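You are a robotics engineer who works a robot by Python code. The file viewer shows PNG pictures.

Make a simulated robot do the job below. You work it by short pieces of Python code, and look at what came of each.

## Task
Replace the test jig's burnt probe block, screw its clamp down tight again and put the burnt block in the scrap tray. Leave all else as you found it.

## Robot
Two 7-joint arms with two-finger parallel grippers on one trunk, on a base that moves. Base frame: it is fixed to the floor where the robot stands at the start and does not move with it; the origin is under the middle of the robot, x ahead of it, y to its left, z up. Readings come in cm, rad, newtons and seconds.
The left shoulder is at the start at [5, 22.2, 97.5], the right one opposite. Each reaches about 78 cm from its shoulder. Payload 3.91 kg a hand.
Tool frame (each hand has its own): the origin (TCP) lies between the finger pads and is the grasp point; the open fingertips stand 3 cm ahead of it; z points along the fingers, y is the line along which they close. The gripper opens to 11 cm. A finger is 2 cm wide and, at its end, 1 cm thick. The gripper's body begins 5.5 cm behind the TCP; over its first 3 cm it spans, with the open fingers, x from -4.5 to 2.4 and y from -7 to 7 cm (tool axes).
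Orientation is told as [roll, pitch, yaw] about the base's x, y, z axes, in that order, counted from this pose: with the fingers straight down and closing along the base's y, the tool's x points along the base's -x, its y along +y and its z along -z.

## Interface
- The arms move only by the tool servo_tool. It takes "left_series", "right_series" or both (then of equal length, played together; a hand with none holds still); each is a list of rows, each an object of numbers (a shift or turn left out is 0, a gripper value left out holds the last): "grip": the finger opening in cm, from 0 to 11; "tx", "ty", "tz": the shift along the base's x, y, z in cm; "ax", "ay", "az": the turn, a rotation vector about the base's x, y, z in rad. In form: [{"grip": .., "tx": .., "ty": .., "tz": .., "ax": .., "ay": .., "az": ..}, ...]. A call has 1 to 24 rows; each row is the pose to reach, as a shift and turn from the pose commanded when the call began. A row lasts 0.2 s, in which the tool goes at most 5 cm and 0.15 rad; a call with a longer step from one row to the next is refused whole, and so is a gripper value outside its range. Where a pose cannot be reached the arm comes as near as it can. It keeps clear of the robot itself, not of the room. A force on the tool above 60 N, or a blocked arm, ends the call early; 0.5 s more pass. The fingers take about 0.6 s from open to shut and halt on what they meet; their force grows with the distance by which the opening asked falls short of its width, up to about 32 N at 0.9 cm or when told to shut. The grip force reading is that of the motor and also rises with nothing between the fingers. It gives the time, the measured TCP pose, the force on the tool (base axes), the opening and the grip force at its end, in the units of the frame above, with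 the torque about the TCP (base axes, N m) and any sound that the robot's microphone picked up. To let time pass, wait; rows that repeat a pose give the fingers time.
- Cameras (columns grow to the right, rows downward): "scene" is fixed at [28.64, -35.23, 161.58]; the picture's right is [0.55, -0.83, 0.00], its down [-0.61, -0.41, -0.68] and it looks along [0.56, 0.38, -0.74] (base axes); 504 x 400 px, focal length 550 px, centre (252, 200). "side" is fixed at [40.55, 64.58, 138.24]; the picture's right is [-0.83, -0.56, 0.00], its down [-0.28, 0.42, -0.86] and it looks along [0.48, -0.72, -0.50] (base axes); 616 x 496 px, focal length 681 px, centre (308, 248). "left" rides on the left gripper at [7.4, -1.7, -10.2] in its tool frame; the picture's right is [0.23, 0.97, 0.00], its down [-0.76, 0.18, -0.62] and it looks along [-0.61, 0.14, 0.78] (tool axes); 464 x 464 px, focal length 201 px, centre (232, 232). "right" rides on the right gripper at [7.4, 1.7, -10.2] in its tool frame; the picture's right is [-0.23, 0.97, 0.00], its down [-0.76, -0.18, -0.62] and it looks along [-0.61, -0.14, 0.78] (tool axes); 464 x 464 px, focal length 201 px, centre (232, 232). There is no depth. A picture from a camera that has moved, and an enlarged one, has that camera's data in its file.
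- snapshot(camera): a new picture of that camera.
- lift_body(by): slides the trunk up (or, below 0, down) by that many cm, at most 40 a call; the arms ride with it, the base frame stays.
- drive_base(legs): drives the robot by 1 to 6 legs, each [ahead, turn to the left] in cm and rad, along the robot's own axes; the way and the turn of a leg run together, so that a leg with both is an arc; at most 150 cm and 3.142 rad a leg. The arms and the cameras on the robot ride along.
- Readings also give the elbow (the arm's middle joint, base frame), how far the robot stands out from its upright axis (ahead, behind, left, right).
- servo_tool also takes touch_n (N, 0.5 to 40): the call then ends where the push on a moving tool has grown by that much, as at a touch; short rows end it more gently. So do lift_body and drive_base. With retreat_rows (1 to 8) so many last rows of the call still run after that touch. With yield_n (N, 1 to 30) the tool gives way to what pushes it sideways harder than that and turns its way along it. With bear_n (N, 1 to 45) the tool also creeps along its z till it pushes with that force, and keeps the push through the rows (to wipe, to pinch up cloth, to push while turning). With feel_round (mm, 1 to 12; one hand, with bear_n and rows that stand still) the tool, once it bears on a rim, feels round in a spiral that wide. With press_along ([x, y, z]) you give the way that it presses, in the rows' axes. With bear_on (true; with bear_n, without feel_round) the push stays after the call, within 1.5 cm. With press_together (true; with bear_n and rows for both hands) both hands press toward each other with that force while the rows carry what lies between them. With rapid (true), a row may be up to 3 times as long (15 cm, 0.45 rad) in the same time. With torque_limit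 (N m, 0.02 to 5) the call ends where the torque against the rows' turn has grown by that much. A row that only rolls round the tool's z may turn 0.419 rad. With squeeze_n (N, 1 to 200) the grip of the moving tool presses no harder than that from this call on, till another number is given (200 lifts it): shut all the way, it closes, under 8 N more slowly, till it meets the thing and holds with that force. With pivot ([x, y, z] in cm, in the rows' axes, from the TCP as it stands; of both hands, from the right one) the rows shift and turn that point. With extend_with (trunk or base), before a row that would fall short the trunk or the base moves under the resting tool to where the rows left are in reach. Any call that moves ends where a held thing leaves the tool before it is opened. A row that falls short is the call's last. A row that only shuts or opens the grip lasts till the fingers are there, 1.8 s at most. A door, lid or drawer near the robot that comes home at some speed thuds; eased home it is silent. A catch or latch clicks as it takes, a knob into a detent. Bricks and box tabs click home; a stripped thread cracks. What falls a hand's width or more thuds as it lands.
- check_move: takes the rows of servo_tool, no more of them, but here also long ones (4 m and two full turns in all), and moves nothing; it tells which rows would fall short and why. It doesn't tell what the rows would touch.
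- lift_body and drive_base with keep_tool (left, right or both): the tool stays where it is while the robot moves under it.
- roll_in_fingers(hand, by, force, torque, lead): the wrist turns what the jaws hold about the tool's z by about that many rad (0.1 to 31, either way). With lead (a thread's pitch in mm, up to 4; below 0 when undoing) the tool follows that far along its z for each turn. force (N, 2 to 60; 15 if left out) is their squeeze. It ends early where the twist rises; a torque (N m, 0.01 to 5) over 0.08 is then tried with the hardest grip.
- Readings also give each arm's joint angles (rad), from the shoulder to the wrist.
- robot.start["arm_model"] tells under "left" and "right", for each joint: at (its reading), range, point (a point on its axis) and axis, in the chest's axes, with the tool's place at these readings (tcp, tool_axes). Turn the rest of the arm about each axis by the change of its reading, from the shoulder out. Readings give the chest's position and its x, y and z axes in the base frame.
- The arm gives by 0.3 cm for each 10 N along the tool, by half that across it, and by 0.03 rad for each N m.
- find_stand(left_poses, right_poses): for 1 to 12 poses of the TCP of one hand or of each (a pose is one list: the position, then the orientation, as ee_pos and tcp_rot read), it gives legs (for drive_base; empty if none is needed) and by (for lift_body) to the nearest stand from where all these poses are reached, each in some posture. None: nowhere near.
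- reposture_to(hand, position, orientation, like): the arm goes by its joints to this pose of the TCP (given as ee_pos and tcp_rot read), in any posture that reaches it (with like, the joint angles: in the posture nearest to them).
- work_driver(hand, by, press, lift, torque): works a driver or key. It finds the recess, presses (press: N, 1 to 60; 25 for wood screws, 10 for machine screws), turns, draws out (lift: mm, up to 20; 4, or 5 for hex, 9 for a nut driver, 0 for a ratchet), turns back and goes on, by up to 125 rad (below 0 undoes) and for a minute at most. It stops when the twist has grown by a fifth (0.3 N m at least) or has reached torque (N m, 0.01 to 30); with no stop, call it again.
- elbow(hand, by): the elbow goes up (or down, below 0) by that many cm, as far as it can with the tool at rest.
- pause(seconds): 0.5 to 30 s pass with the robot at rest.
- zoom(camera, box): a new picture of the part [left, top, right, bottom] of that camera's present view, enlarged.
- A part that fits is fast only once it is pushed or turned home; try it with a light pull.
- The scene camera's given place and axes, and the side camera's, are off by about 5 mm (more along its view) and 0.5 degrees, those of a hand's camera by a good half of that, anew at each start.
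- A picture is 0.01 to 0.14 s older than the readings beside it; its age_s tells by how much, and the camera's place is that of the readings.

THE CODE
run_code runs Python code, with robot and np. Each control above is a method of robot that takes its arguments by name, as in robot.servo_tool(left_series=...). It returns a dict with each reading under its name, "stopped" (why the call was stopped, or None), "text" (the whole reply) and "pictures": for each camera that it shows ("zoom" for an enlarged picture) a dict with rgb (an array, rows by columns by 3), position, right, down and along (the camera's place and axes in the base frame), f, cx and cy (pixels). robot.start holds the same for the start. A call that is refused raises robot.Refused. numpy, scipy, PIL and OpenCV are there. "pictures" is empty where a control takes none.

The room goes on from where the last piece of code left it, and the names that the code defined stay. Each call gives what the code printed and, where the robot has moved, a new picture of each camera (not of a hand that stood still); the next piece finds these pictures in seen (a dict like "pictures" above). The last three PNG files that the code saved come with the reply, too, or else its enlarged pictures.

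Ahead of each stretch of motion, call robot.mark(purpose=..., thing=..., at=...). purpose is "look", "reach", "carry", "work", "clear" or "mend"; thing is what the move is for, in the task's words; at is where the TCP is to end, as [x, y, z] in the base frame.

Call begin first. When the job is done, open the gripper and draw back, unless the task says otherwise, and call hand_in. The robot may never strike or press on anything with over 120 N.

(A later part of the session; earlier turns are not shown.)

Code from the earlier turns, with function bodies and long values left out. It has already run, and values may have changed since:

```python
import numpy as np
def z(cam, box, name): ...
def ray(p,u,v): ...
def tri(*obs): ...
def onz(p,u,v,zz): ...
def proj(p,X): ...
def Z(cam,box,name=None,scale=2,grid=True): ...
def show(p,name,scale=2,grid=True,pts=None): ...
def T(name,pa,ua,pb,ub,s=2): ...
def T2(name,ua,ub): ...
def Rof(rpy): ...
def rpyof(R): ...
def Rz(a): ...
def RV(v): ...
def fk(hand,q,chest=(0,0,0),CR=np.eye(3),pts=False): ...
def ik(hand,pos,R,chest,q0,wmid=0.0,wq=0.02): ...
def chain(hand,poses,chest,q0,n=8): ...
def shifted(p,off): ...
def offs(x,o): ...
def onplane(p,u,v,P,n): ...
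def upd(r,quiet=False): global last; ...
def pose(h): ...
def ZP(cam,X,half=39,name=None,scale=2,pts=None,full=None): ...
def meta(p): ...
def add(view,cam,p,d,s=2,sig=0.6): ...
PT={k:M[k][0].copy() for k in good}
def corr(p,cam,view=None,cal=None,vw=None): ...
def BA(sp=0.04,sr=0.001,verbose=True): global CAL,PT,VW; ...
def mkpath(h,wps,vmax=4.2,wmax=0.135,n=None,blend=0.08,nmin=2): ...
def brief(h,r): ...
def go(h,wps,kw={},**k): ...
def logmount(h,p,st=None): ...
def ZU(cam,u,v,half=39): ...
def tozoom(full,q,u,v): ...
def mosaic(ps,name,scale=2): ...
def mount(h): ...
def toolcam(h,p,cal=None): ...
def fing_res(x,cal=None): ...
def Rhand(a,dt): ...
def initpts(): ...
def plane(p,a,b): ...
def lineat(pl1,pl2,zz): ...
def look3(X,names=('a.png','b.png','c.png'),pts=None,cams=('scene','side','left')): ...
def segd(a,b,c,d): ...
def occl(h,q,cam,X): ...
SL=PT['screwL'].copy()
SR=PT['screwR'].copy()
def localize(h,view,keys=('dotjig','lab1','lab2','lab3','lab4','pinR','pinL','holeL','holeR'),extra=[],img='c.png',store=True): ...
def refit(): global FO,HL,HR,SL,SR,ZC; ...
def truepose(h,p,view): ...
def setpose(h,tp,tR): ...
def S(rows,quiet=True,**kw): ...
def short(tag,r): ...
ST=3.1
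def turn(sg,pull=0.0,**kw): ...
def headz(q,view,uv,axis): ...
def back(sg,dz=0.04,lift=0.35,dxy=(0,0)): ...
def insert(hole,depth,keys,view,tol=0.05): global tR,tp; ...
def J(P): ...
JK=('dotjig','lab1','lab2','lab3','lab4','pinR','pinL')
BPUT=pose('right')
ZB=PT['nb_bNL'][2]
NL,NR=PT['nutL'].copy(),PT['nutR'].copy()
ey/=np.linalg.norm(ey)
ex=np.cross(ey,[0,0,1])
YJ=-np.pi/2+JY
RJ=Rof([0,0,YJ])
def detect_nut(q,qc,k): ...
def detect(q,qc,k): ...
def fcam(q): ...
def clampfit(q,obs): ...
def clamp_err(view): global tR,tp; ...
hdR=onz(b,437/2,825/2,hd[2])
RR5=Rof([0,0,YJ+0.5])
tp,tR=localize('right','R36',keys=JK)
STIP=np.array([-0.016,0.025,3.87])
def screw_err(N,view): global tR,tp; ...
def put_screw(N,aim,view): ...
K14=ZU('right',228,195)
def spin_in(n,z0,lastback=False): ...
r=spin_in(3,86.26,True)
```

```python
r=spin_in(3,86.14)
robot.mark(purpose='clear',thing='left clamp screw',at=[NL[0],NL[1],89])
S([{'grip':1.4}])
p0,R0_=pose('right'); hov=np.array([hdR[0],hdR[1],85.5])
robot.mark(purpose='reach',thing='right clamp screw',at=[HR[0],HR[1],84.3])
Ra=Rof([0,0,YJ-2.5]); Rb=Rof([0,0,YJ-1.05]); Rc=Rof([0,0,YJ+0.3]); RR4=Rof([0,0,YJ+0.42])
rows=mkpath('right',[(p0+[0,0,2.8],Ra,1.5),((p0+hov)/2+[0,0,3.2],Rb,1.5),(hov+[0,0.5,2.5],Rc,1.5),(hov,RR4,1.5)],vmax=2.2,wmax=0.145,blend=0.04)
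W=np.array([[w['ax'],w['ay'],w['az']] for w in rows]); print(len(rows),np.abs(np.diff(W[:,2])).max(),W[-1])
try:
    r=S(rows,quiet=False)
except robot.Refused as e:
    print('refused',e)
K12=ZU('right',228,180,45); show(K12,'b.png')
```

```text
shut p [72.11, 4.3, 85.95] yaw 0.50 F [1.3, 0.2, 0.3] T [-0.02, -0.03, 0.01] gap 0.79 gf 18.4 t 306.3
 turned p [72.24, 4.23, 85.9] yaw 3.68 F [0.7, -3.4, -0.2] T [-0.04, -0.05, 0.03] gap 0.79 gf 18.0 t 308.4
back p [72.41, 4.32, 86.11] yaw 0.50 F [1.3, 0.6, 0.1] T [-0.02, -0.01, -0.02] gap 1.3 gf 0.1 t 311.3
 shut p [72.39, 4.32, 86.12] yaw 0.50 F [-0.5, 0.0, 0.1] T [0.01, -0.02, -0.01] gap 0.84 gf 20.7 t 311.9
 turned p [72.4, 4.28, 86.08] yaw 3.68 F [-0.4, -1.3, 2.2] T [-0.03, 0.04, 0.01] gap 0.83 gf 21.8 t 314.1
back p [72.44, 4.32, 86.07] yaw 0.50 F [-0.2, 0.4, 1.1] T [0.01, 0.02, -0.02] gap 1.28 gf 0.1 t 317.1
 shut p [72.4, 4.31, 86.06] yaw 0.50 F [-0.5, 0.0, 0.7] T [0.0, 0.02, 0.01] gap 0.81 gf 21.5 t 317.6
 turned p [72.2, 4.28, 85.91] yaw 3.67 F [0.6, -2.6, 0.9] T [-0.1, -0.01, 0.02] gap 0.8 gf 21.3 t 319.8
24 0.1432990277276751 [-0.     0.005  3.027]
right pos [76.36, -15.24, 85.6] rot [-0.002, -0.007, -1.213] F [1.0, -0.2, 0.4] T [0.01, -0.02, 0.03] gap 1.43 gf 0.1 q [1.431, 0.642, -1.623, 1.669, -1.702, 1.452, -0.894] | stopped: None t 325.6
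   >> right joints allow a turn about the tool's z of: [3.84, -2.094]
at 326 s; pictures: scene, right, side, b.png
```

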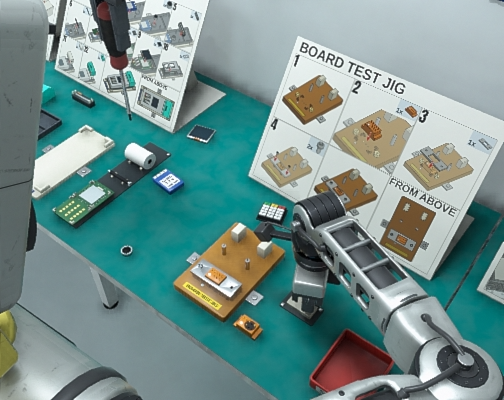

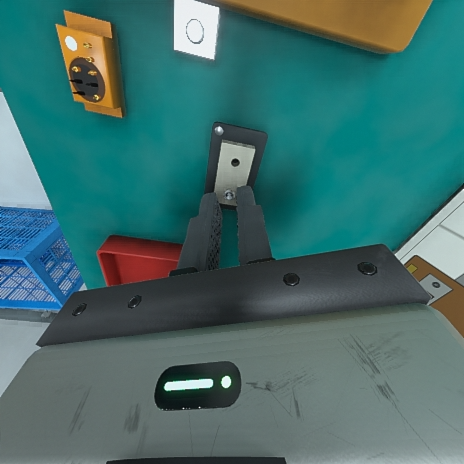

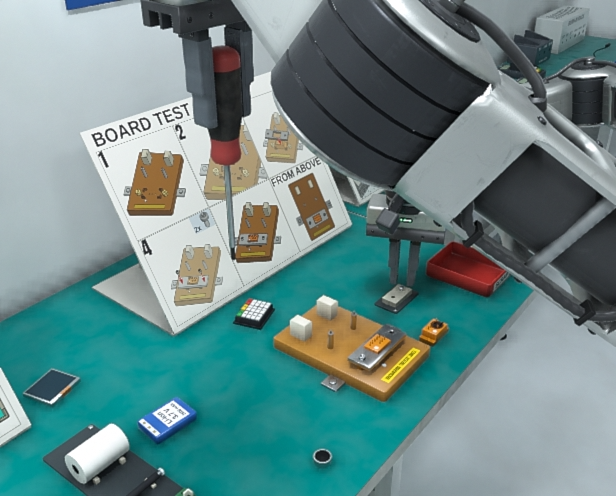

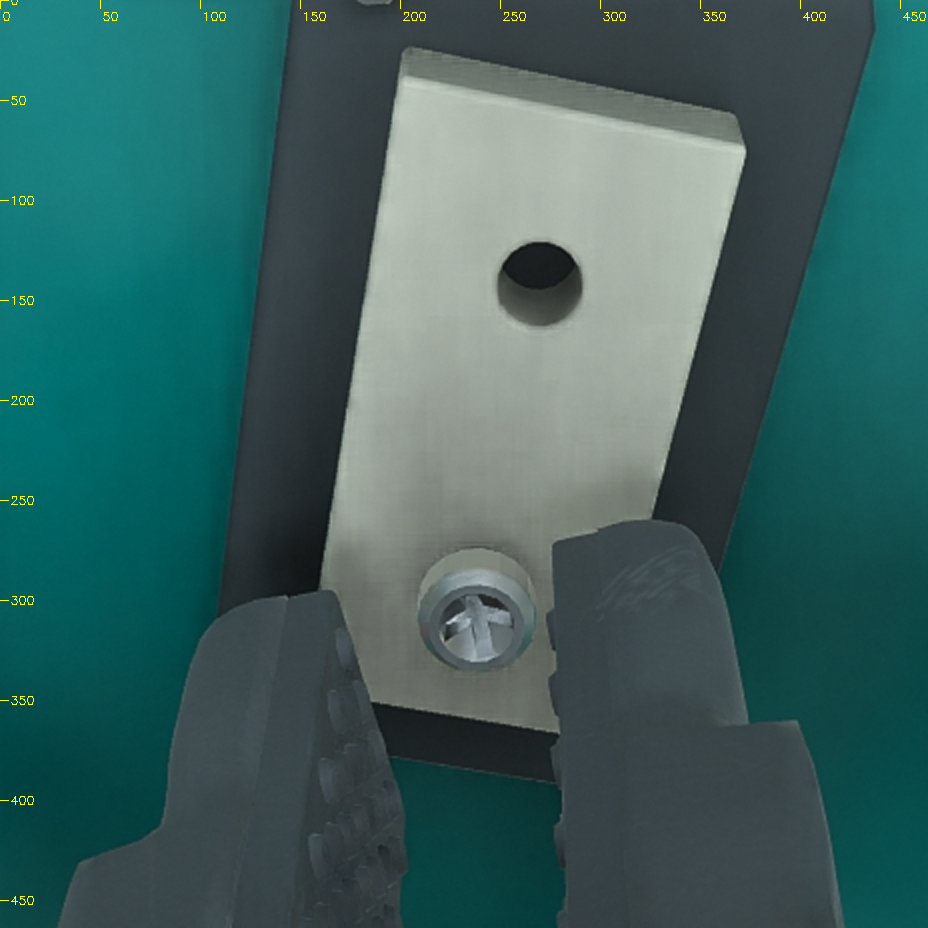

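```python
tp,tR=localize('right','R40',keys=('bdot','holeL'),img=None,store=False)
hd=onz(corr(K12,'right','R40'),477/2,628/2,HR[2]+0.617); print(hd-HR,tR.T@(hd-tp))
setpose('right',tp,tR)
r=go('right',[(hd+[0,0,2.54],RR4,None)],n=3)
tp,tR=localize('right','R41',keys=('bdot','holeL'),img=None,store=False); e=tR.T@(hd-tp); print('head in tool',e)
if np.hypot(e[0],e[1])>0.09:
    d=(hd-tp)*0.7; r=S([{'tx':d[0],'ty':d[1]}])
r=S([{'grip':0}],squeeze_n=18); short('shut',r)
tp,tR=localize('right','R42',keys=('bdot','holeL'),img=None,store=False); print('head in tool',tR.T@(hd-tp))
if 0.7<r['right_finger_gap']<0.95:
    setpose('right',tp,tR); hov=np.array([NR[0],NR[1],ZC+4.3])
    robot.mark(purpose='carry',thing='right clamp screw',at=[NR[0],NR[1],86.3])
    r=go('right',[(tp+[0,0,4.4],tR,None),(hov+[0,0,1.5],RR5,None),(hov,RR5,None)],vmax=2.2,blend=0.08)
    tp,tR=localize('right','R43',keys=JK); print('off',tp-NR,rpyof(tR))
    K14=ZU('right',228,195); show(K14,'b.png')
    V=look3(SR,cams=('side',),pts=[SL])
```

```text
R40 corr [ 0.098 -0.165  0.002] [-1.602 -1.431 -2.822] {'bdot': [0.3, -0.4], 'holeL': [-0.4, 0.8]}
[ 0.007 -0.028  0.617] [-0.02   0.005  3.894]
right pos [76.5, -15.18, 84.27] rot [-0.004, 0.001, -1.225] F [0.4, 0.0, -0.7] T [-0.01, -0.02, 0.02] gap 1.43 gf 0.1 q [1.426, 0.637, -1.655, 1.649, -1.698, 1.412, -0.894] | stopped: None t 326.5
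   >> right joints allow a turn about the tool's z of: [3.84, -2.094]
R41 corr [-0.075 -0.035  0.035] [-0.277  0.691  0.093] {'bdot': [-0.1, 0.0], 'holeL': [-0.0, 0.0]}
head in tool [-0.061 -0.071  2.604]
shut p [76.34, -15.24, 84.15] yaw 0.42 F [-0.2, -0.4, 0.2] T [0.0, 0.02, 0.0] gap 0.81 gf 23.9 t 327.5
R42 corr [-0.059  0.067 -0.051] [0.742 0.536 0.462] {'bdot': [-0.0, 0.1], 'holeL': [-0.0, -0.3]}
head in tool [0.002 0.008 2.551]
right pos [71.75, -2.63, 87.12] rot [-0.001, -0.003, -1.14] F [-0.2, -0.1, -0.3] T [-0.02, -0.02, -0.02] gap 0.81 gf 23.5 q [1.459, 0.337, -1.627, 1.693, -1.686, 1.496, -0.641] | stopped: None t 330.1
   >> right joints allow a turn about the tool's z of: [3.665, -2.269]
R43 corr [-0.036  0.014 -0.043] [0.226 0.384 0.861] {'dotjig': [-0.4, -0.1], 'lab3': [0.4, -0.1], 'lab4': [0.0, 0.2], 'pinL': [-0.1, -0.1]}
off [ 0.009 -0.045  4.792] [-0.003 -0.003 -1.141]
at 330 s; pictures: scene, right, side, c.png, b.png, a.png
```

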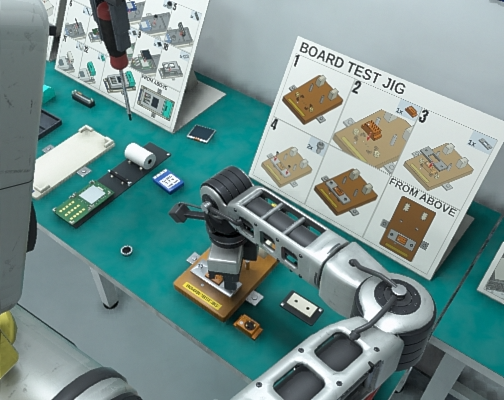

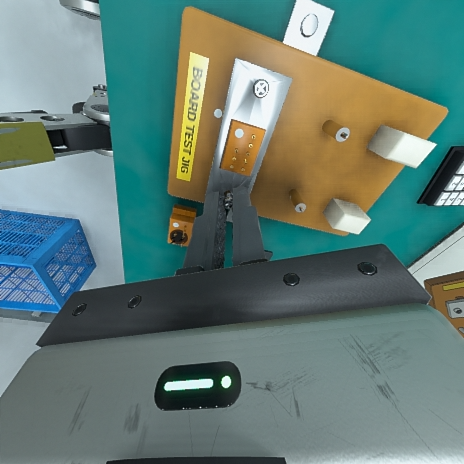

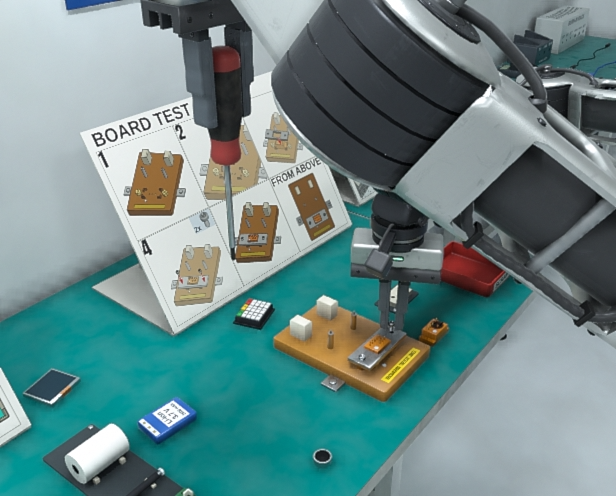

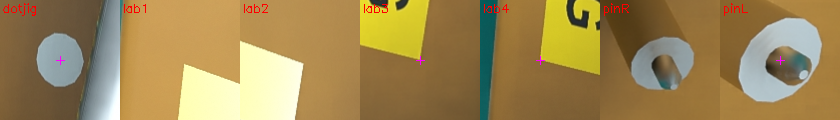

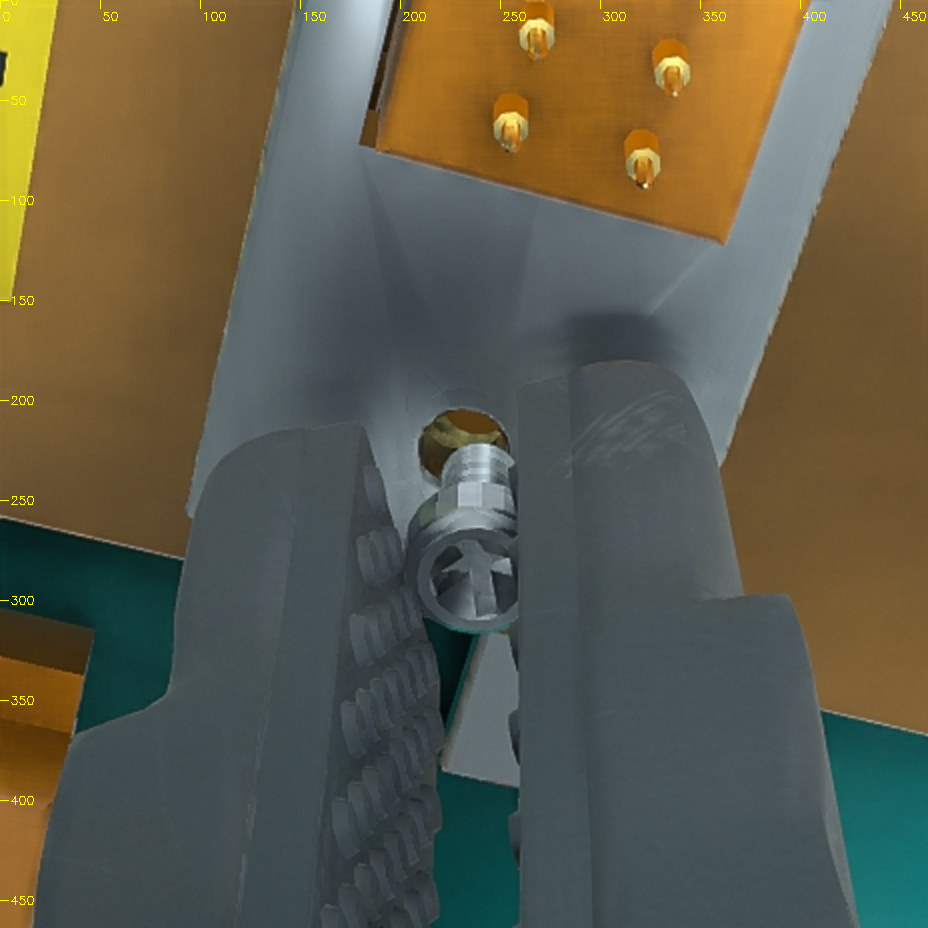

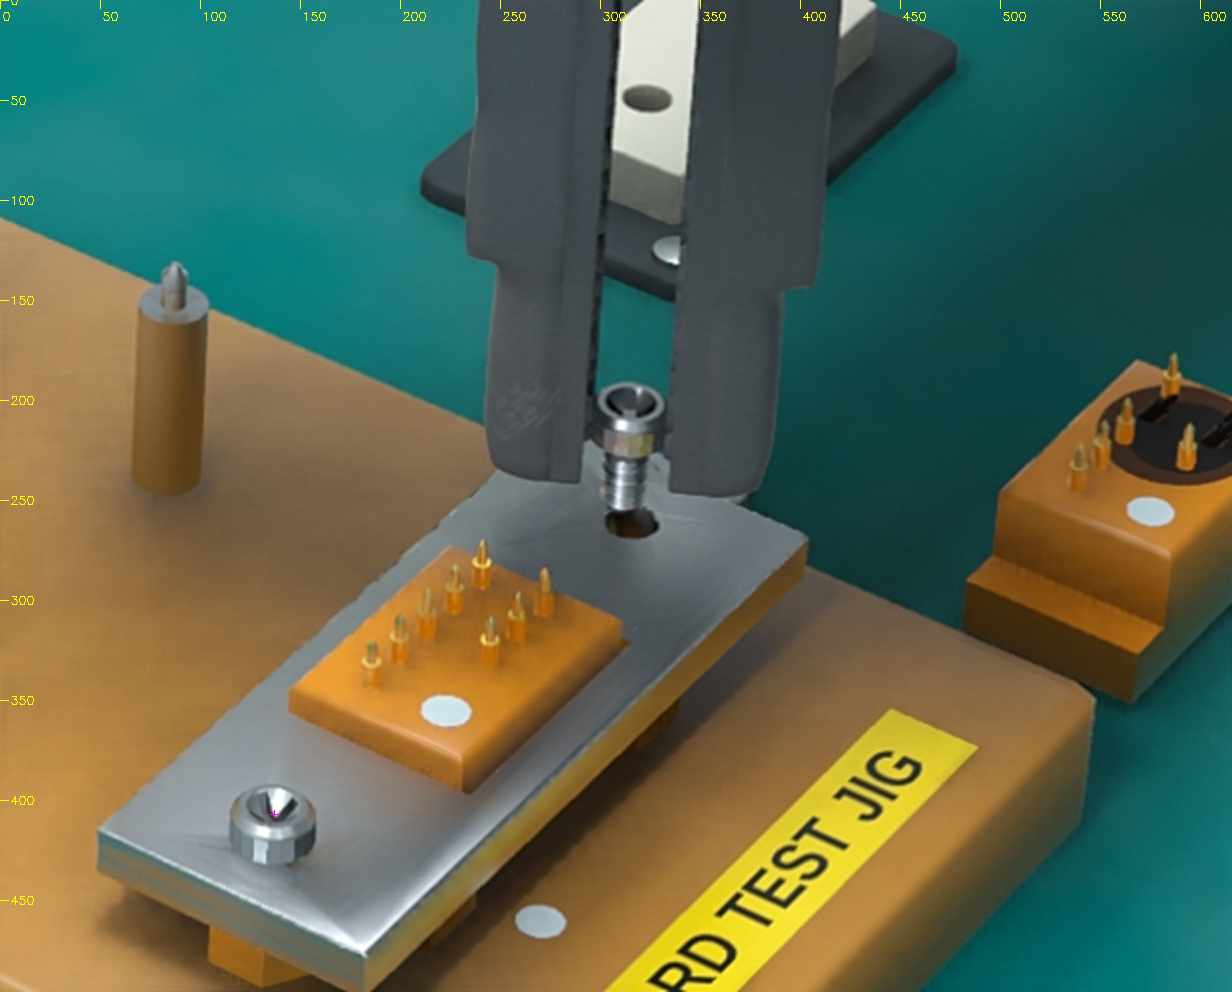

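```python
a=corr(V[0],'side'); b=corr(K14,'right','R43')
hd,e=tri((a,631/2,402/2),(b,476/2,580/2)); print('head',hd-NR,e,tR.T@(hd-tp))
tt,e=tri((a,623/2,500/2),(b,479/2,474/2)); print('tip',tt-NR,e,tR.T@(tt-tp))
print('axis',(hd-tt)/np.linalg.norm(hd-tt))
hR,e=tri((a,631.5/2,523/2),(b,464/2,448/2)); print('hole',hR-NR,e,onz(a,631.5/2,523/2,ZC)-NR,onz(b,464/2,448/2,ZC)-NR)
for uv in[(98,832),(366,954),(808,538)]: print(J(onz(a,uv[0]/2,uv[1]/2,ZC)))
print('block dot',J(onz(a,446/2,711/2,83.41)),'orig',J(PT['dotblock']))
```

```text
head [ 0.022 -0.086  2.206] [0.01, 0.01] [-0.035  0.004  2.586]
tip [ 0.027 -0.088  0.863] [0.011, 0.011] [-0.035  0.011  3.929]
axis [-0.004  0.002  1.   ]
hole [-0.094 -0.064  0.609] [0.002, 0.002] [-0.067 -0.129  0.556] [-0.088 -0.09   0.556]
[ 1.59   4.395 82.948]
[-1.723  4.327 82.948]
[-1.749 -4.587 82.948]
block dot [-0.516  0.948 83.41 ] orig [-0.498  1.001 83.41 ]
at 330 s; pictures: none, as the robot has not moved
```

```python
STIP=np.array([-0.03,0.01,3.93])
d=NR+np.array([-0.075,-0.055,0])-(tp+tR@STIP); print(d)
r=S([{'tx':d[0]*.85,'ty':d[1]*.85,'tz':d[2]+h} for h in(0.78,0.65,0.5,0.3)],touch_n=4); short('enter',r); d=screw_err(NR,'R44')
if d[2]>-0.48:
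    r=S([{'tx':d[0]*.9,'ty':d[1]*.9,'tz':d[2]+h} for h in(0.22,0.1,-0.02,-0.15)],touch_n=4); short('down',r); d=screw_err(NR,'R45')
K14=ZU('right',228,195); show(K14,'b.png')
V=look3(SR,cams=('side',),pts=[SL,SR])
```

```text
[-0.099  0.029 -0.862]
enter p [71.7, -2.73, 86.58] yaw 0.51 F [0.6, -0.4, 0.3] T [0.03, -0.02, 0.02] gap 0.81 gf 24.4 t 331.4
R44 corr [-0.066  0.016  0.108] [-0.345  0.673  1.299] {'dotjig': [-0.5, 0.1], 'lab1': [0.0, -0.1], 'lab3': [0.3, 0.1], 'lab4': [-0.0, 0.2], 'pinL': [0.1, -0.2]}
tip to nut [ 0.022  0.095 -0.34 ] rot [-0.002 -0.001  0.507]
right pos [71.71, -2.54, 86.35] rot [-0.001, -0.003, -1.134] F [-0.9, -0.5, 1.0] T [-0.04, -0.01, -0.02] gap 0.81 gf 23.5 q [1.447, 0.332, -1.635, 1.688, -1.7, 1.484, -0.646] | stopped: stopped in row 4 (right hand): the force on the tool changed by as much as was asked; the commanded pose now lies on the row's line, as far along as the tool got t 332.9
   >> right joints allow a turn about the tool's z of: [3.665, -2.269]
   >> stopped in row 4 (right hand): the force on the tool changed by as much as was asked; the commanded pose now lies on the row's line, as far along as the tool got
down p [71.71, -2.54, 86.35] yaw 0.51 F [-0.9, -0.5, 1.0] T [-0.04, -0.01, -0.02] gap 0.81 gf 23.5 t 332.9
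R45 corr [ 0.009 -0.038  0.084] [-0.77   0.182  0.036] {'dotjig': [-0.2, 0.1], 'lab1': [0.2, -0.2], 'lab3': [0.2, 0.1], 'lab4': [-0.3, 0.3], 'pinR': [0.0, -0.1]}
tip to nut [ 0.012 -0.014 -0.05 ] rot [-0.    -0.004  0.508]
at 333 s; pictures: scene, right, side, b.png, a.png
```

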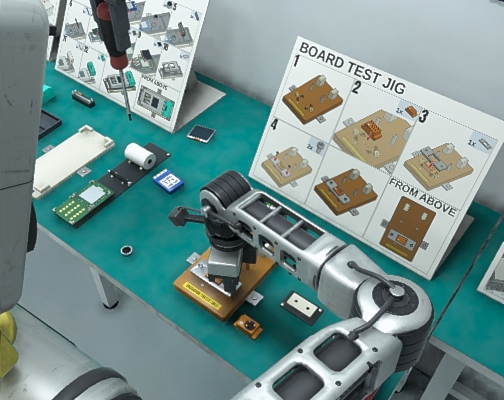

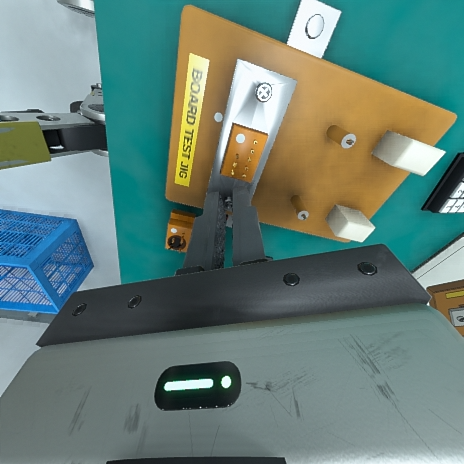

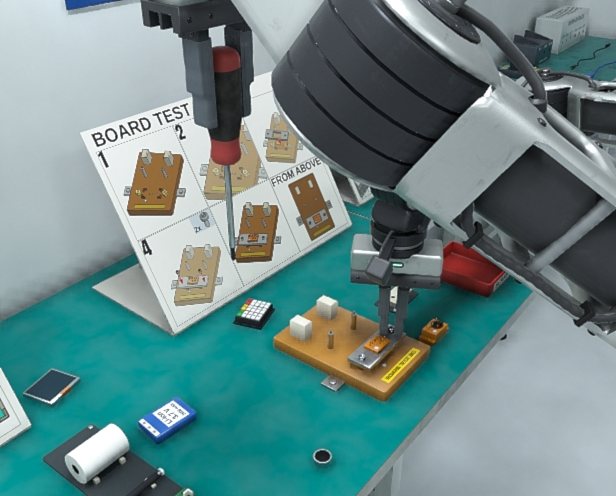

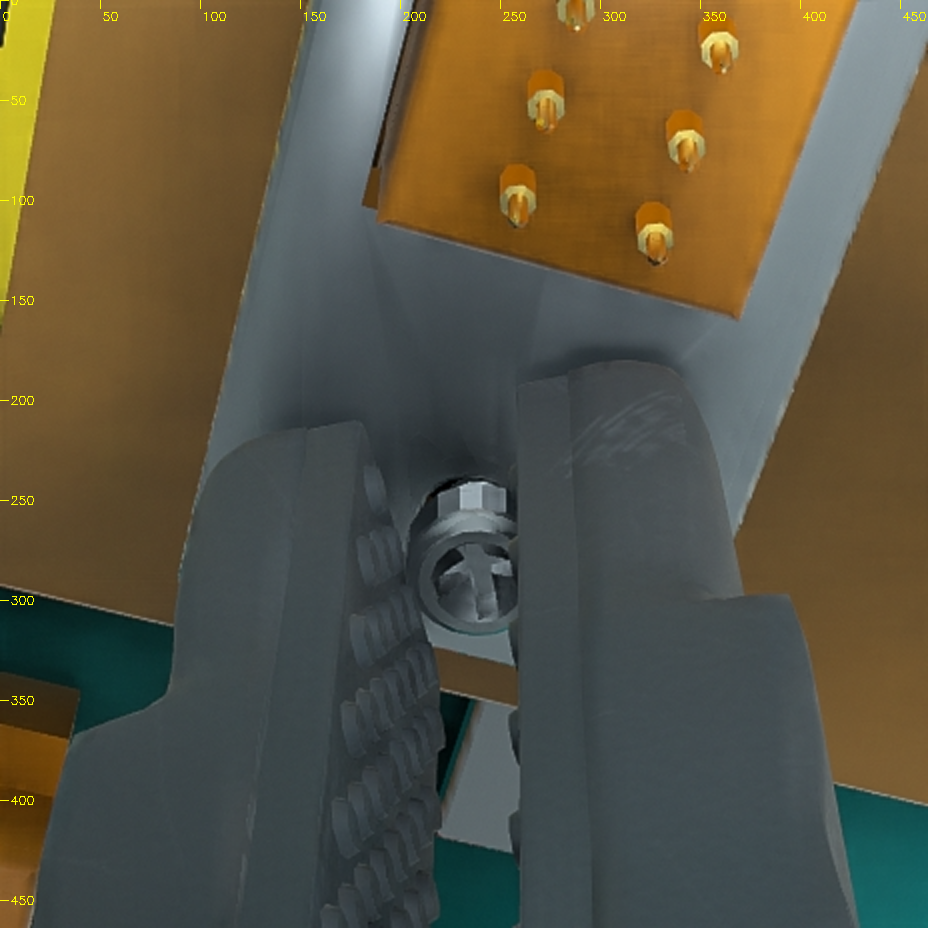

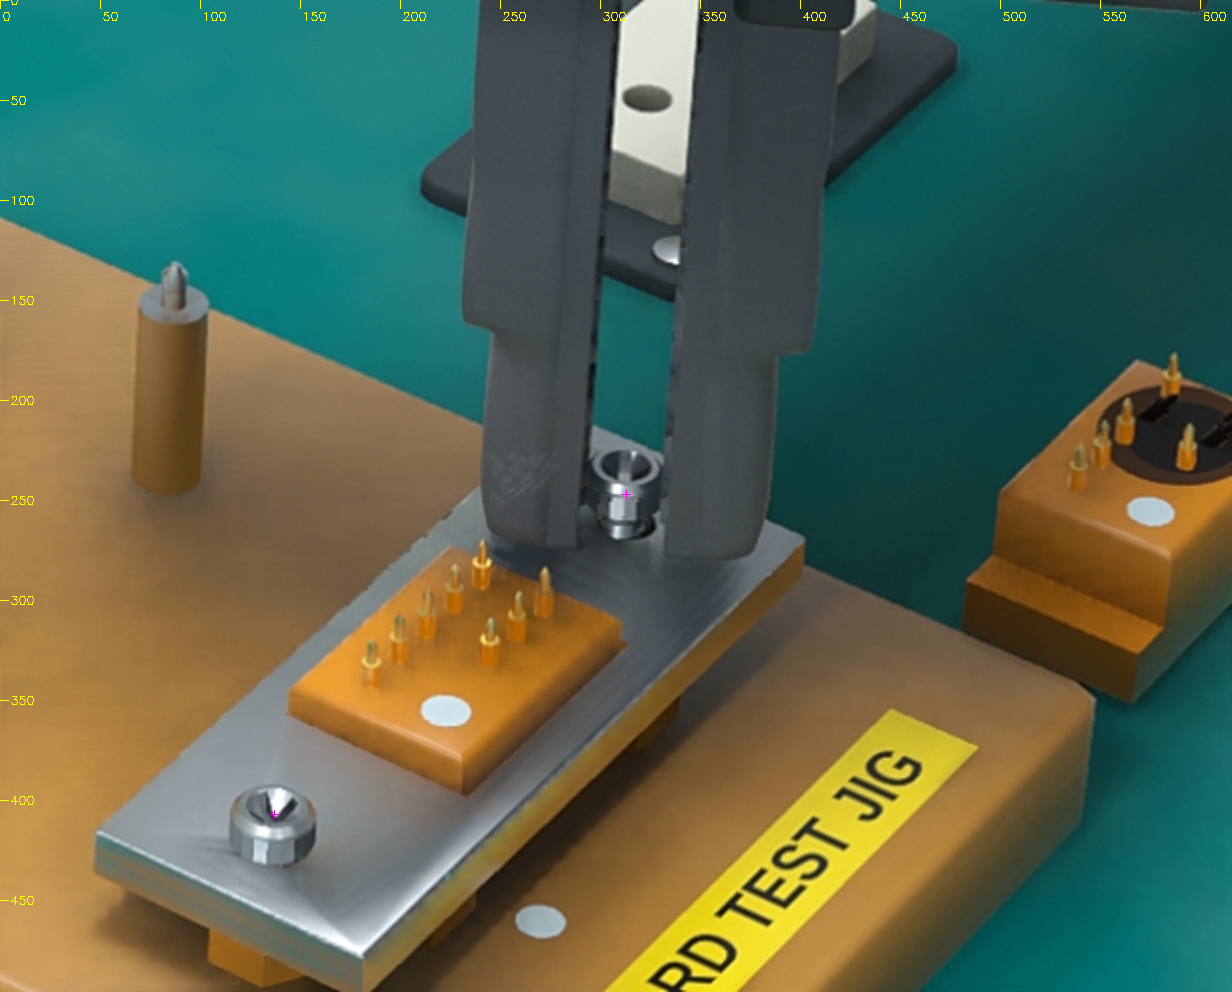

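```python
robot.mark(purpose='work',thing='right clamp screw',at=[NR[0],NR[1],86.1])
r=S([{'tz':-0.13}]+[{'tz':-0.13,'az':-ST*k/8} for k in range(1,9)],torque_limit=0.15); short(' turned',r)
if r['stopped'] is None:
    r=back(-1,dz=0.06,lift=0.42)
    screw_err(NR,'R46')
    r=spin_in(3,tp[2],True)
screw_err(NR,'R47'); print(tp)
V=look3(SR,cams=('side',),pts=[SL,SR])
```

```text
turned p [71.91, -2.78, 86.18] yaw 3.68 F [2.4, -3.6, 0.6] T [-0.09, -0.04, 0.03] gap 0.81 gf 23.7 t 335.2
back p [71.64, -2.6, 86.39] yaw 0.50 F [-1.1, 0.0, 0.1] T [0.02, 0.02, 0.03] gap 1.31 gf 0.0 t 338.1
R46 corr [-0.073  0.042  0.089] [0.15  0.74  1.569] {'dotjig': [-0.4, -0.2], 'lab1': [-0.2, -0.2], 'lab3': [0.5, 0.2], 'lab4': [0.1, 0.3]}
tip to nut [ 0.057 -0.05  -0.11 ] rot [0.003 0.002 0.506]
 shut p [71.66, -2.59, 86.4] yaw 0.50 F [0.2, -0.5, 0.8] T [0.0, 0.01, -0.02] gap 0.81 gf 21.4 t 338.7
 turned p [71.85, -2.87, 86.2] yaw 3.69 F [0.7, -3.9, 0.4] T [-0.1, 0.0, -0.03] gap 0.8 gf 21.9 t 340.7
back p [71.72, -2.53, 86.38] yaw 0.50 F [-0.2, -0.7, 0.4] T [-0.02, -0.01, -0.01] gap 1.37 gf 0.1 t 343.6
 shut p [71.7, -2.54, 86.37] yaw 0.51 F [0.5, 0.0, -0.1] T [0.02, 0.02, -0.02] gap 0.81 gf 20.6 t 344.4
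 turned p [71.7, -2.6, 86.26] yaw 3.68 F [1.8, -3.9, -0.3] T [-0.06, -0.08, 0.02] gap 0.81 gf 20.7 t 346.4
back p [71.68, -2.54, 86.27] yaw 0.50 F [0.1, 0.8, -0.1] T [-0.02, -0.03, 0.02] gap 1.3 gf 0.1 t 349.7
 shut p [71.66, -2.55, 86.23] yaw 0.50 F [-0.2, -0.2, -0.1] T [-0.03, 0.03, 0.0] gap 0.81 gf 21.7 t 350.5
 turned p [71.82, -2.68, 86.22] yaw 3.68 F [0.5, -3.5, 0.1] T [-0.15, -0.04, 0.03] gap 0.8 gf 21.9 t 352.5
back p [71.72, -2.46, 86.12] yaw 0.50 F [0.8, 0.1, -0.1] T [-0.02, 0.01, 0.0] gap 1.32 gf 0.1 t 355.4
R47 corr [-0.033 -0.05   0.048] [-0.639  0.334 -0.405] {'dotjig': [-0.4, 0.2], 'lab1': [0.3, -0.2], 'lab3': [0.2, 0.0], 'lab4': [-0.2, 0.1]}
tip to nut [-0.005 -0.091  0.075] rot [0.002 0.001 0.502]
[71.762 -2.477 86.246]
at 355 s; pictures: scene, right, side, a.png
```

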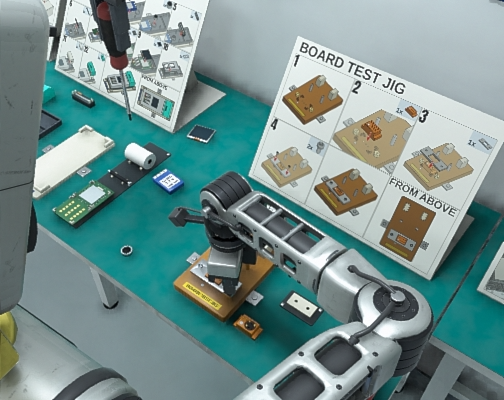

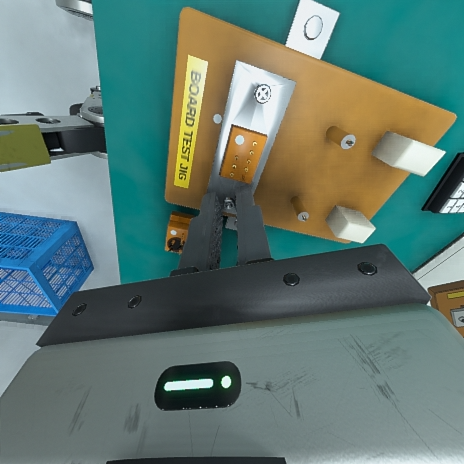

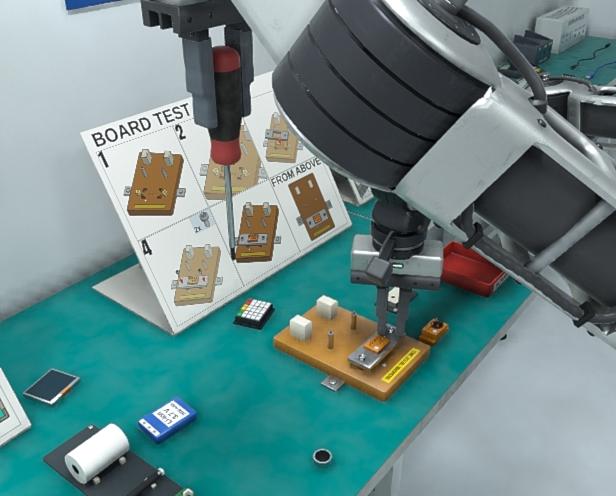

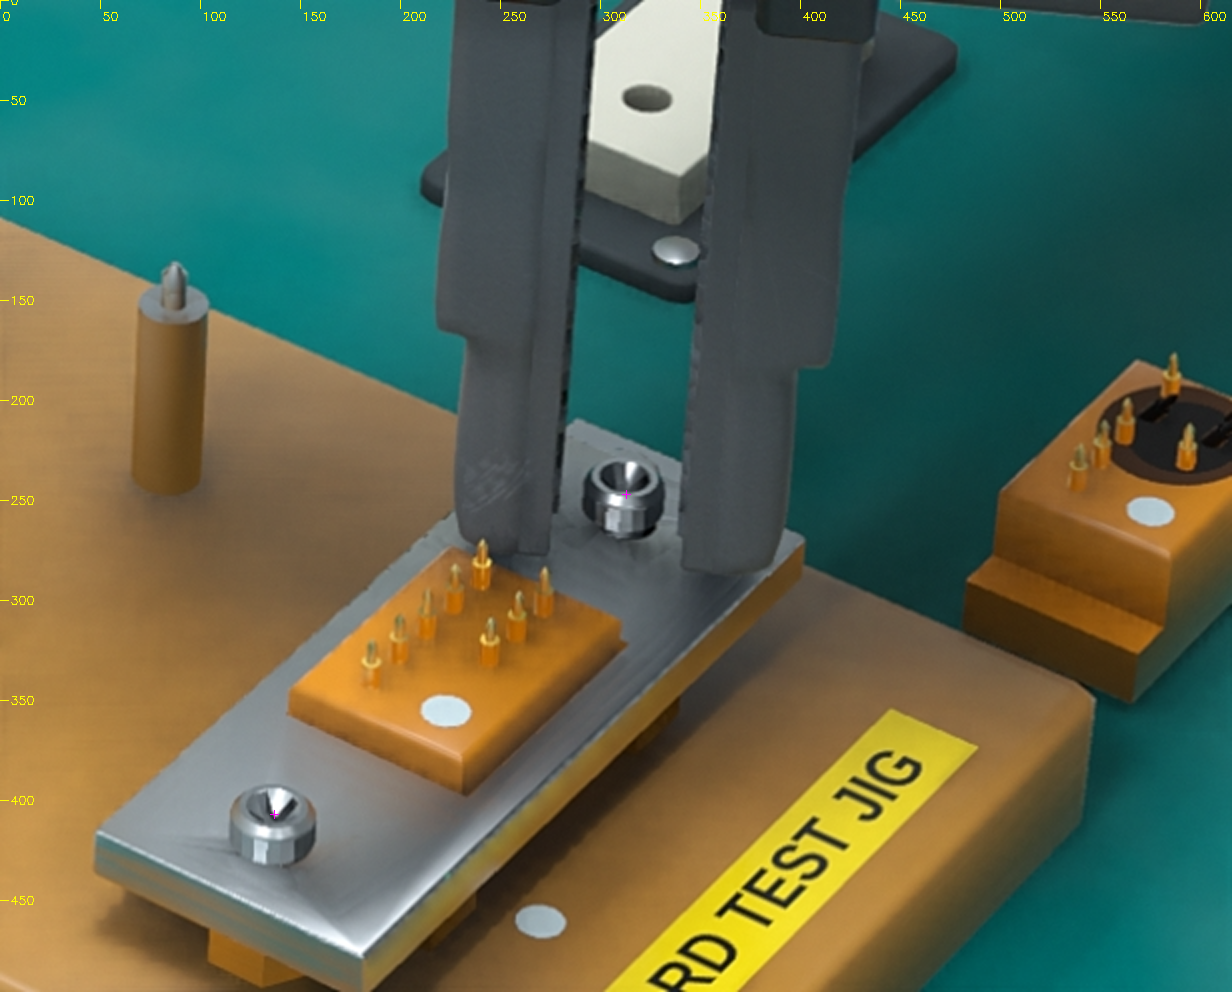

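```python
r=turn(-1,torque_limit=0.15)
if r['stopped'] is None:
    r=back(-1,dz=-0.05,lift=0.4,dxy=(0.02,-0.06))
    r=spin_in(4,86.2)
K14=ZU('right',228,195); show(K14,'b.png')
V=look3(SR,cams=('side',),pts=[SL,SR])
```

```text
shut p [71.69, -2.48, 86.11] yaw 0.51 F [-0.2, -1.4, -0.1] T [0.0, 0.03, 0.0] gap 0.81 gf 18.4 t 356.0
 turned p [71.74, -2.74, 86.06] yaw 3.68 F [2.2, -2.9, -0.4] T [-0.1, -0.07, -0.01] gap 0.8 gf 18.1 t 358.0
back p [71.71, -2.59, 86.16] yaw 0.50 F [1.5, -0.1, -0.7] T [0.0, 0.01, -0.01] gap 1.34 gf 0.1 t 360.8
 shut p [71.69, -2.61, 86.15] yaw 0.50 F [-0.5, -0.4, -0.9] T [-0.02, 0.02, 0.03] gap 0.79 gf 21.0 t 361.8
 turned p [71.71, -2.62, 86.11] yaw 3.68 F [1.8, -3.3, -0.6] T [-0.06, -0.02, -0.02] gap 0.79 gf 21.6 t 363.9
back p [71.55, -2.57, 86.11] yaw 0.51 F [0.1, 0.2, 0.5] T [0.05, 0.0, 0.01] gap 1.28 gf 0.1 t 366.8
 shut p [71.77, -2.62, 85.98] yaw 0.51 F [0.4, -0.1, -0.4] T [-0.03, -0.02, 0.0] gap 0.79 gf 21.9 t 367.3
 turned p [71.77, -2.8, 86.08] yaw 3.68 F [2.4, 0.6, -0.2] T [-0.03, -0.11, -0.01] gap 0.78 gf 21.8 t 369.3
back p [71.65, -2.62, 86.11] yaw 0.51 F [-0.7, 0.2, 0.0] T [-0.02, 0.0, -0.04] gap 1.27 gf 0.0 t 372.3
 shut p [71.73, -2.61, 86.11] yaw 0.51 F [2.2, 1.0, 0.4] T [0.07, -0.01, 0.0] gap 0.8 gf 21.4 t 372.9
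 turned p [71.76, -2.79, 86.03] yaw 3.68 F [3.0, -0.7, 0.2] T [0.0, -0.08, 0.01] gap 0.77 gf 21.4 t 374.9
back p [71.63, -2.56, 86.11] yaw 0.51 F [0.3, -0.4, -0.3] T [-0.01, 0.01, 0.02] gap 1.29 gf 0.0 t 377.7
 shut p [71.64, -2.56, 86.11] yaw 0.51 F [0.8, 0.5, 0.5] T [-0.01, -0.04, 0.04] gap 0.78 gf 14.7 t 378.5
 turned p [71.79, -2.69, 86.01] yaw 3.68 F [0.7, -3.0, 0.6] T [0.0, -0.01, 0.01] gap 0.78 gf 14.9 t 380.7
at 381 s; pictures: scene, right, side, b.png, a.png
```

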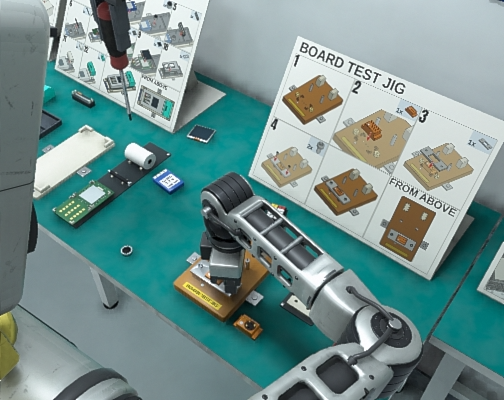

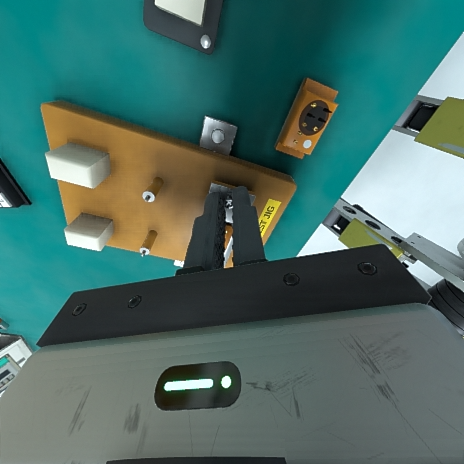

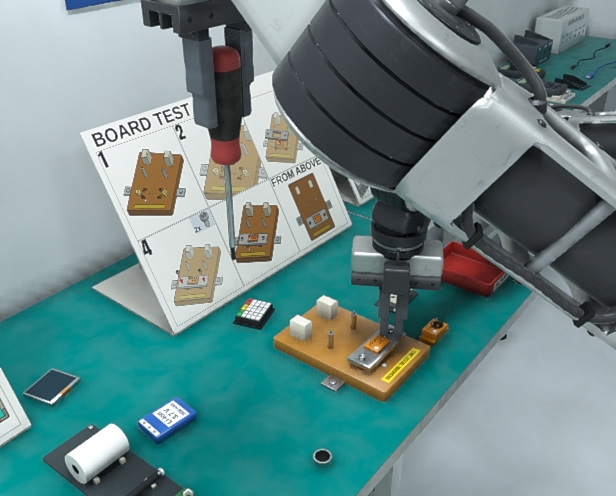

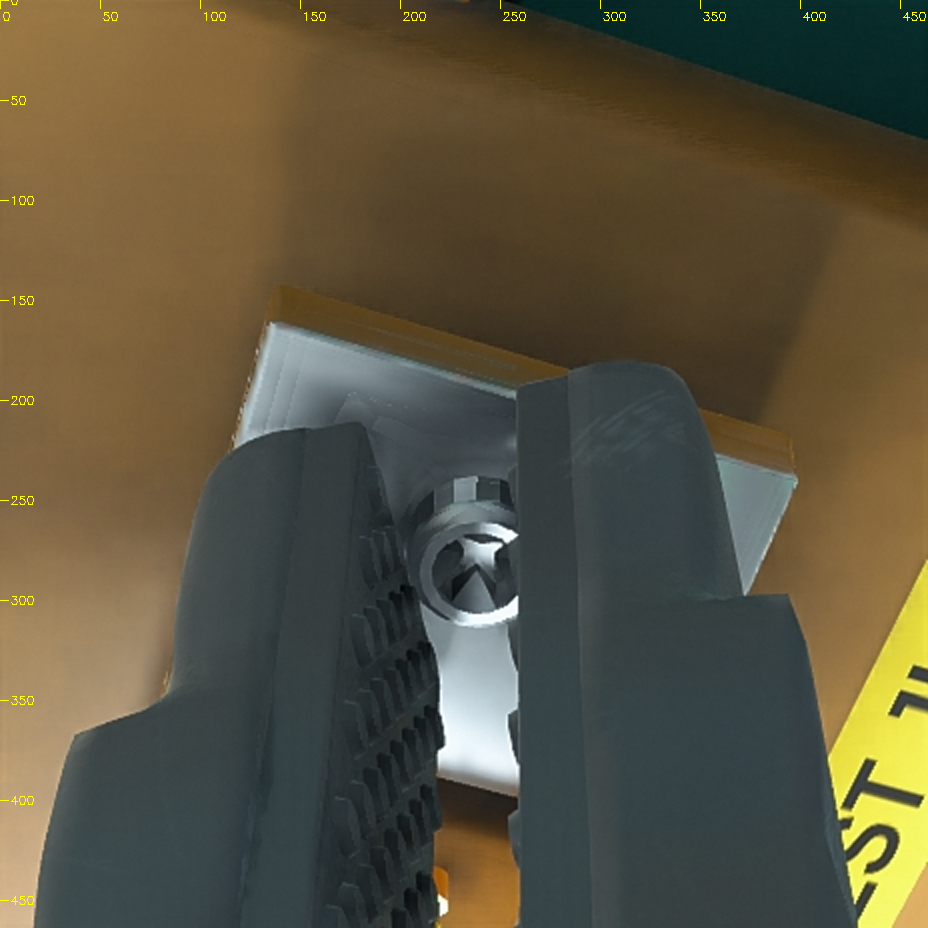

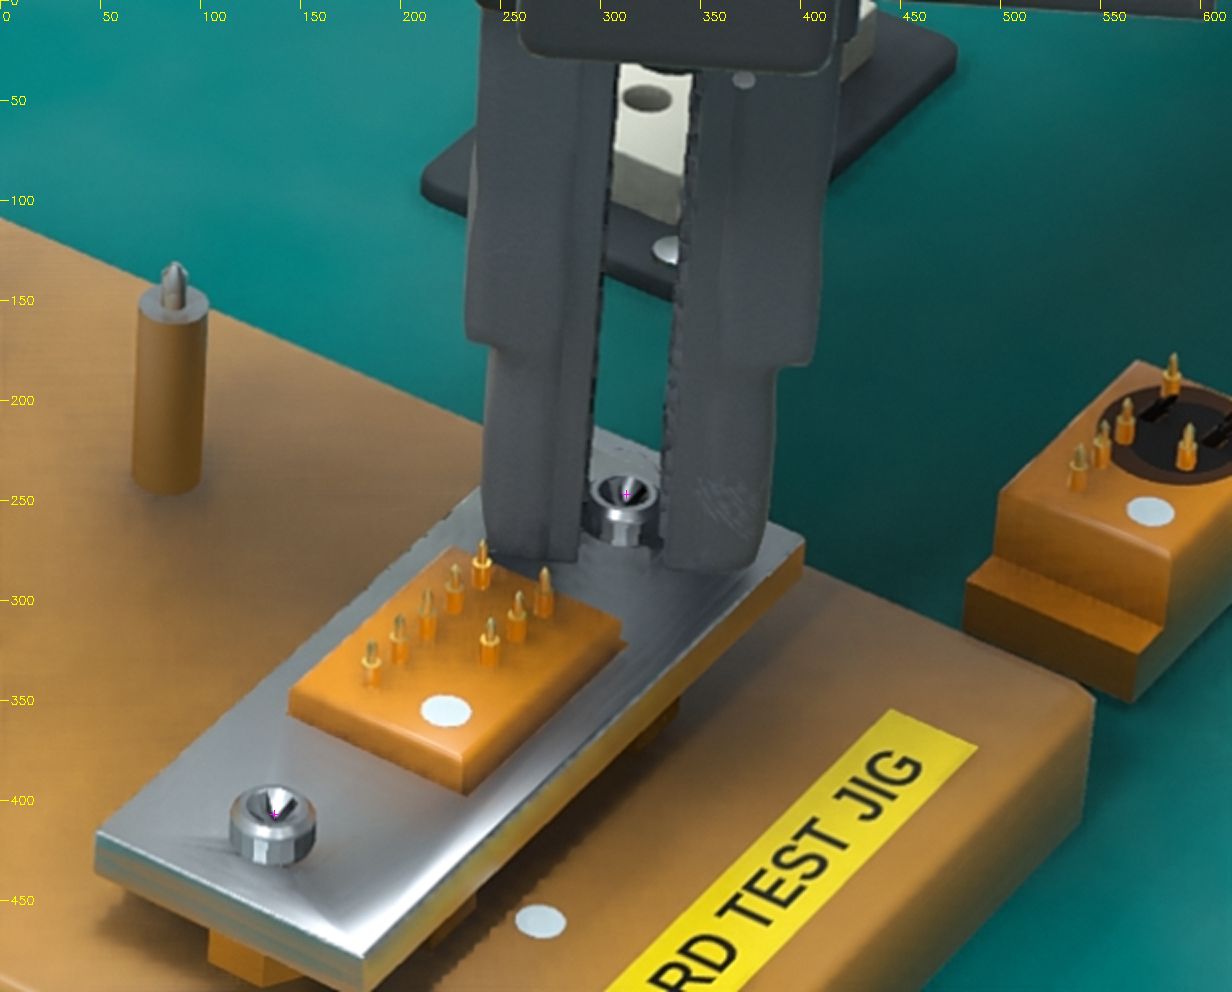

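```python
robot.mark(purpose='clear',thing='right clamp screw',at=[NR[0],NR[1],88.5])
S([{'grip':1.4}])
BB=PT['bdot']+0.498*ex-1.001*ey; print(BB,BPUT[0])
p0,R0_=pose('right'); tgt=np.array([BB[0],BB[1],ZB+3.72])
robot.mark(purpose='reach',thing='burnt probe block',at=tgt.tolist())
rows=mkpath('right',[(p0+[0,0,2.4],Rof([0,0,YJ-2.5]),1.5),([(p0[0]+BB[0])/2,(p0[1]+BB[1])/2,88.8],Rof([0,0,YJ-1.25]),2.6),([BB[0],BB[1],86.6],RJ,3.7),(tgt,RJ,3.7)],vmax=1.9,wmax=0.145,blend=0.04)
print(len(rows))
r=S(rows,quiet=False)
tp,tR=localize('right','R48',keys=('bdot','lab3','lab4'),img=None,store=False); e=tR.T@(BB-tp); print(e)
if abs(e[1])<0.4 and abs(e[0])<0.6 and abs(r['right_wrist_force'][2])<3:
    r=S([{'grip':0}],squeeze_n=20); short('shut',r)
```

```text
[67.96  -8.553 81.848] [67.9  -8.59 83.87]
22
right pos [68.1, -8.75, 83.84] rot [0.0, 0.003, -1.639] F [0.5, 0.2, -0.2] T [0.04, 0.0, -0.01] gap 3.69 gf 0.0 q [1.316, 0.564, -1.581, 1.936, -1.824, 1.508, -0.124] | stopped: None t 385.8
   >> right joints allow a turn about the tool's z of: [3.316, -2.793]
R48 corr [0.075 0.019 0.099] [-0.239 -0.329  0.177] {'bdot': [0.1, 0.5], 'lab3': [-0.0, -0.5], 'lab4': [0.1, 0.1]}
[ 0.037 -0.134  2.149]
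shut p [68.1, -8.75, 83.82] yaw 0.00 F [0.1, -0.4, -0.7] T [-0.01, 0.05, -0.01] gap 2.11 gf 18.0 t 386.7
at 387 s; pictures: scene, right, side, 721_zoom.png, 722_zoom.png, 723_zoom.png
```

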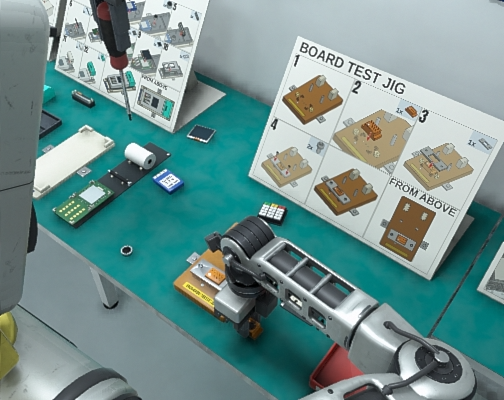

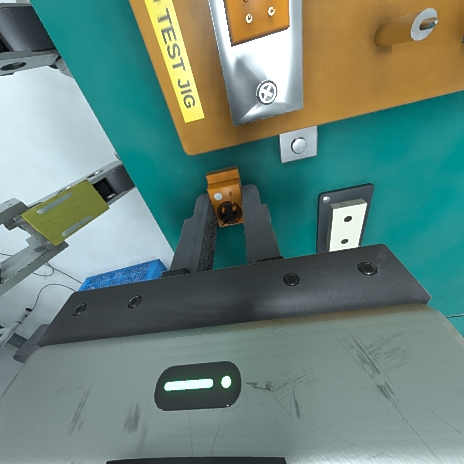

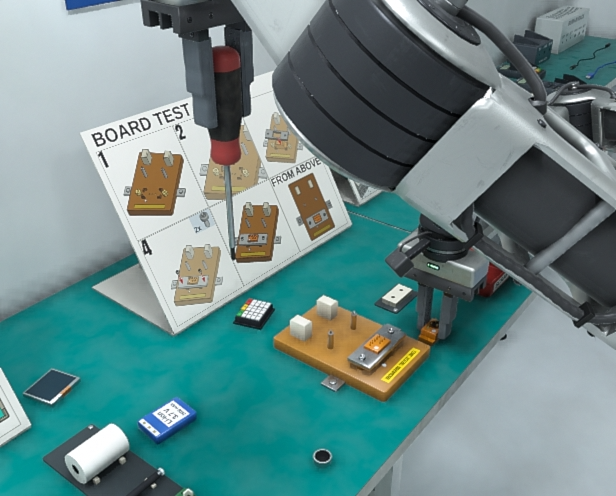

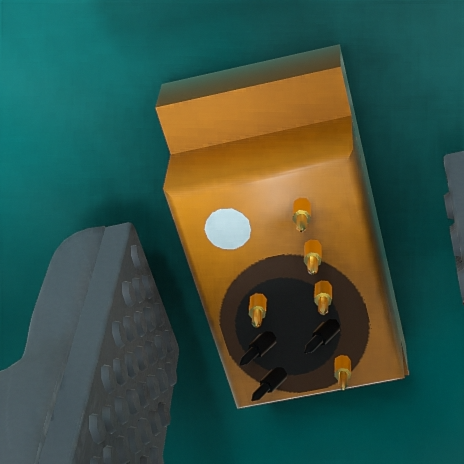

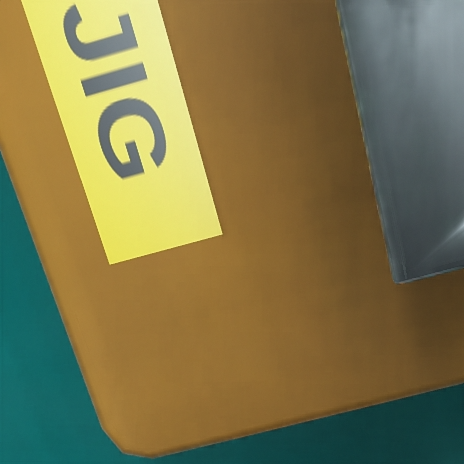

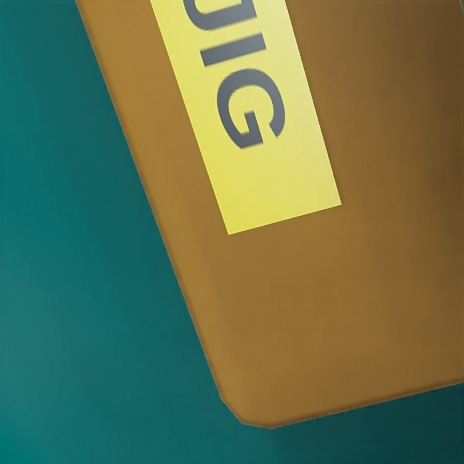

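```python
tl,Rl=localize('left','L7',keys=JK,img=None,store=False); print(tl,rpyof(Rl),pose('left')[0])
V=look3(tl+Rl@np.array([0,0,15.0]),cams=('scene','side'),pts=[tl+Rl@np.array([0,0,17.28])])
```

```text
L7 corr [ 0.006 -0.008 -0.042] [ 0.895 -0.537  0.559] {'dotjig': [0.0, -0.3], 'lab1': [-0.4, 0.2], 'lab2': [-0.5, -0.9], 'lab3': [0.6, 0.1], 'lab4': [0.7, 0.6], 'pinR': [-0.4, -0.1], 'pinL': [-0.1, 0.1]}
[ 78.041  21.423 121.485] [-0.003  0.001 -0.15 ] [ 78.07  21.44 121.57]
at 387 s; pictures: a.png, b.png
```

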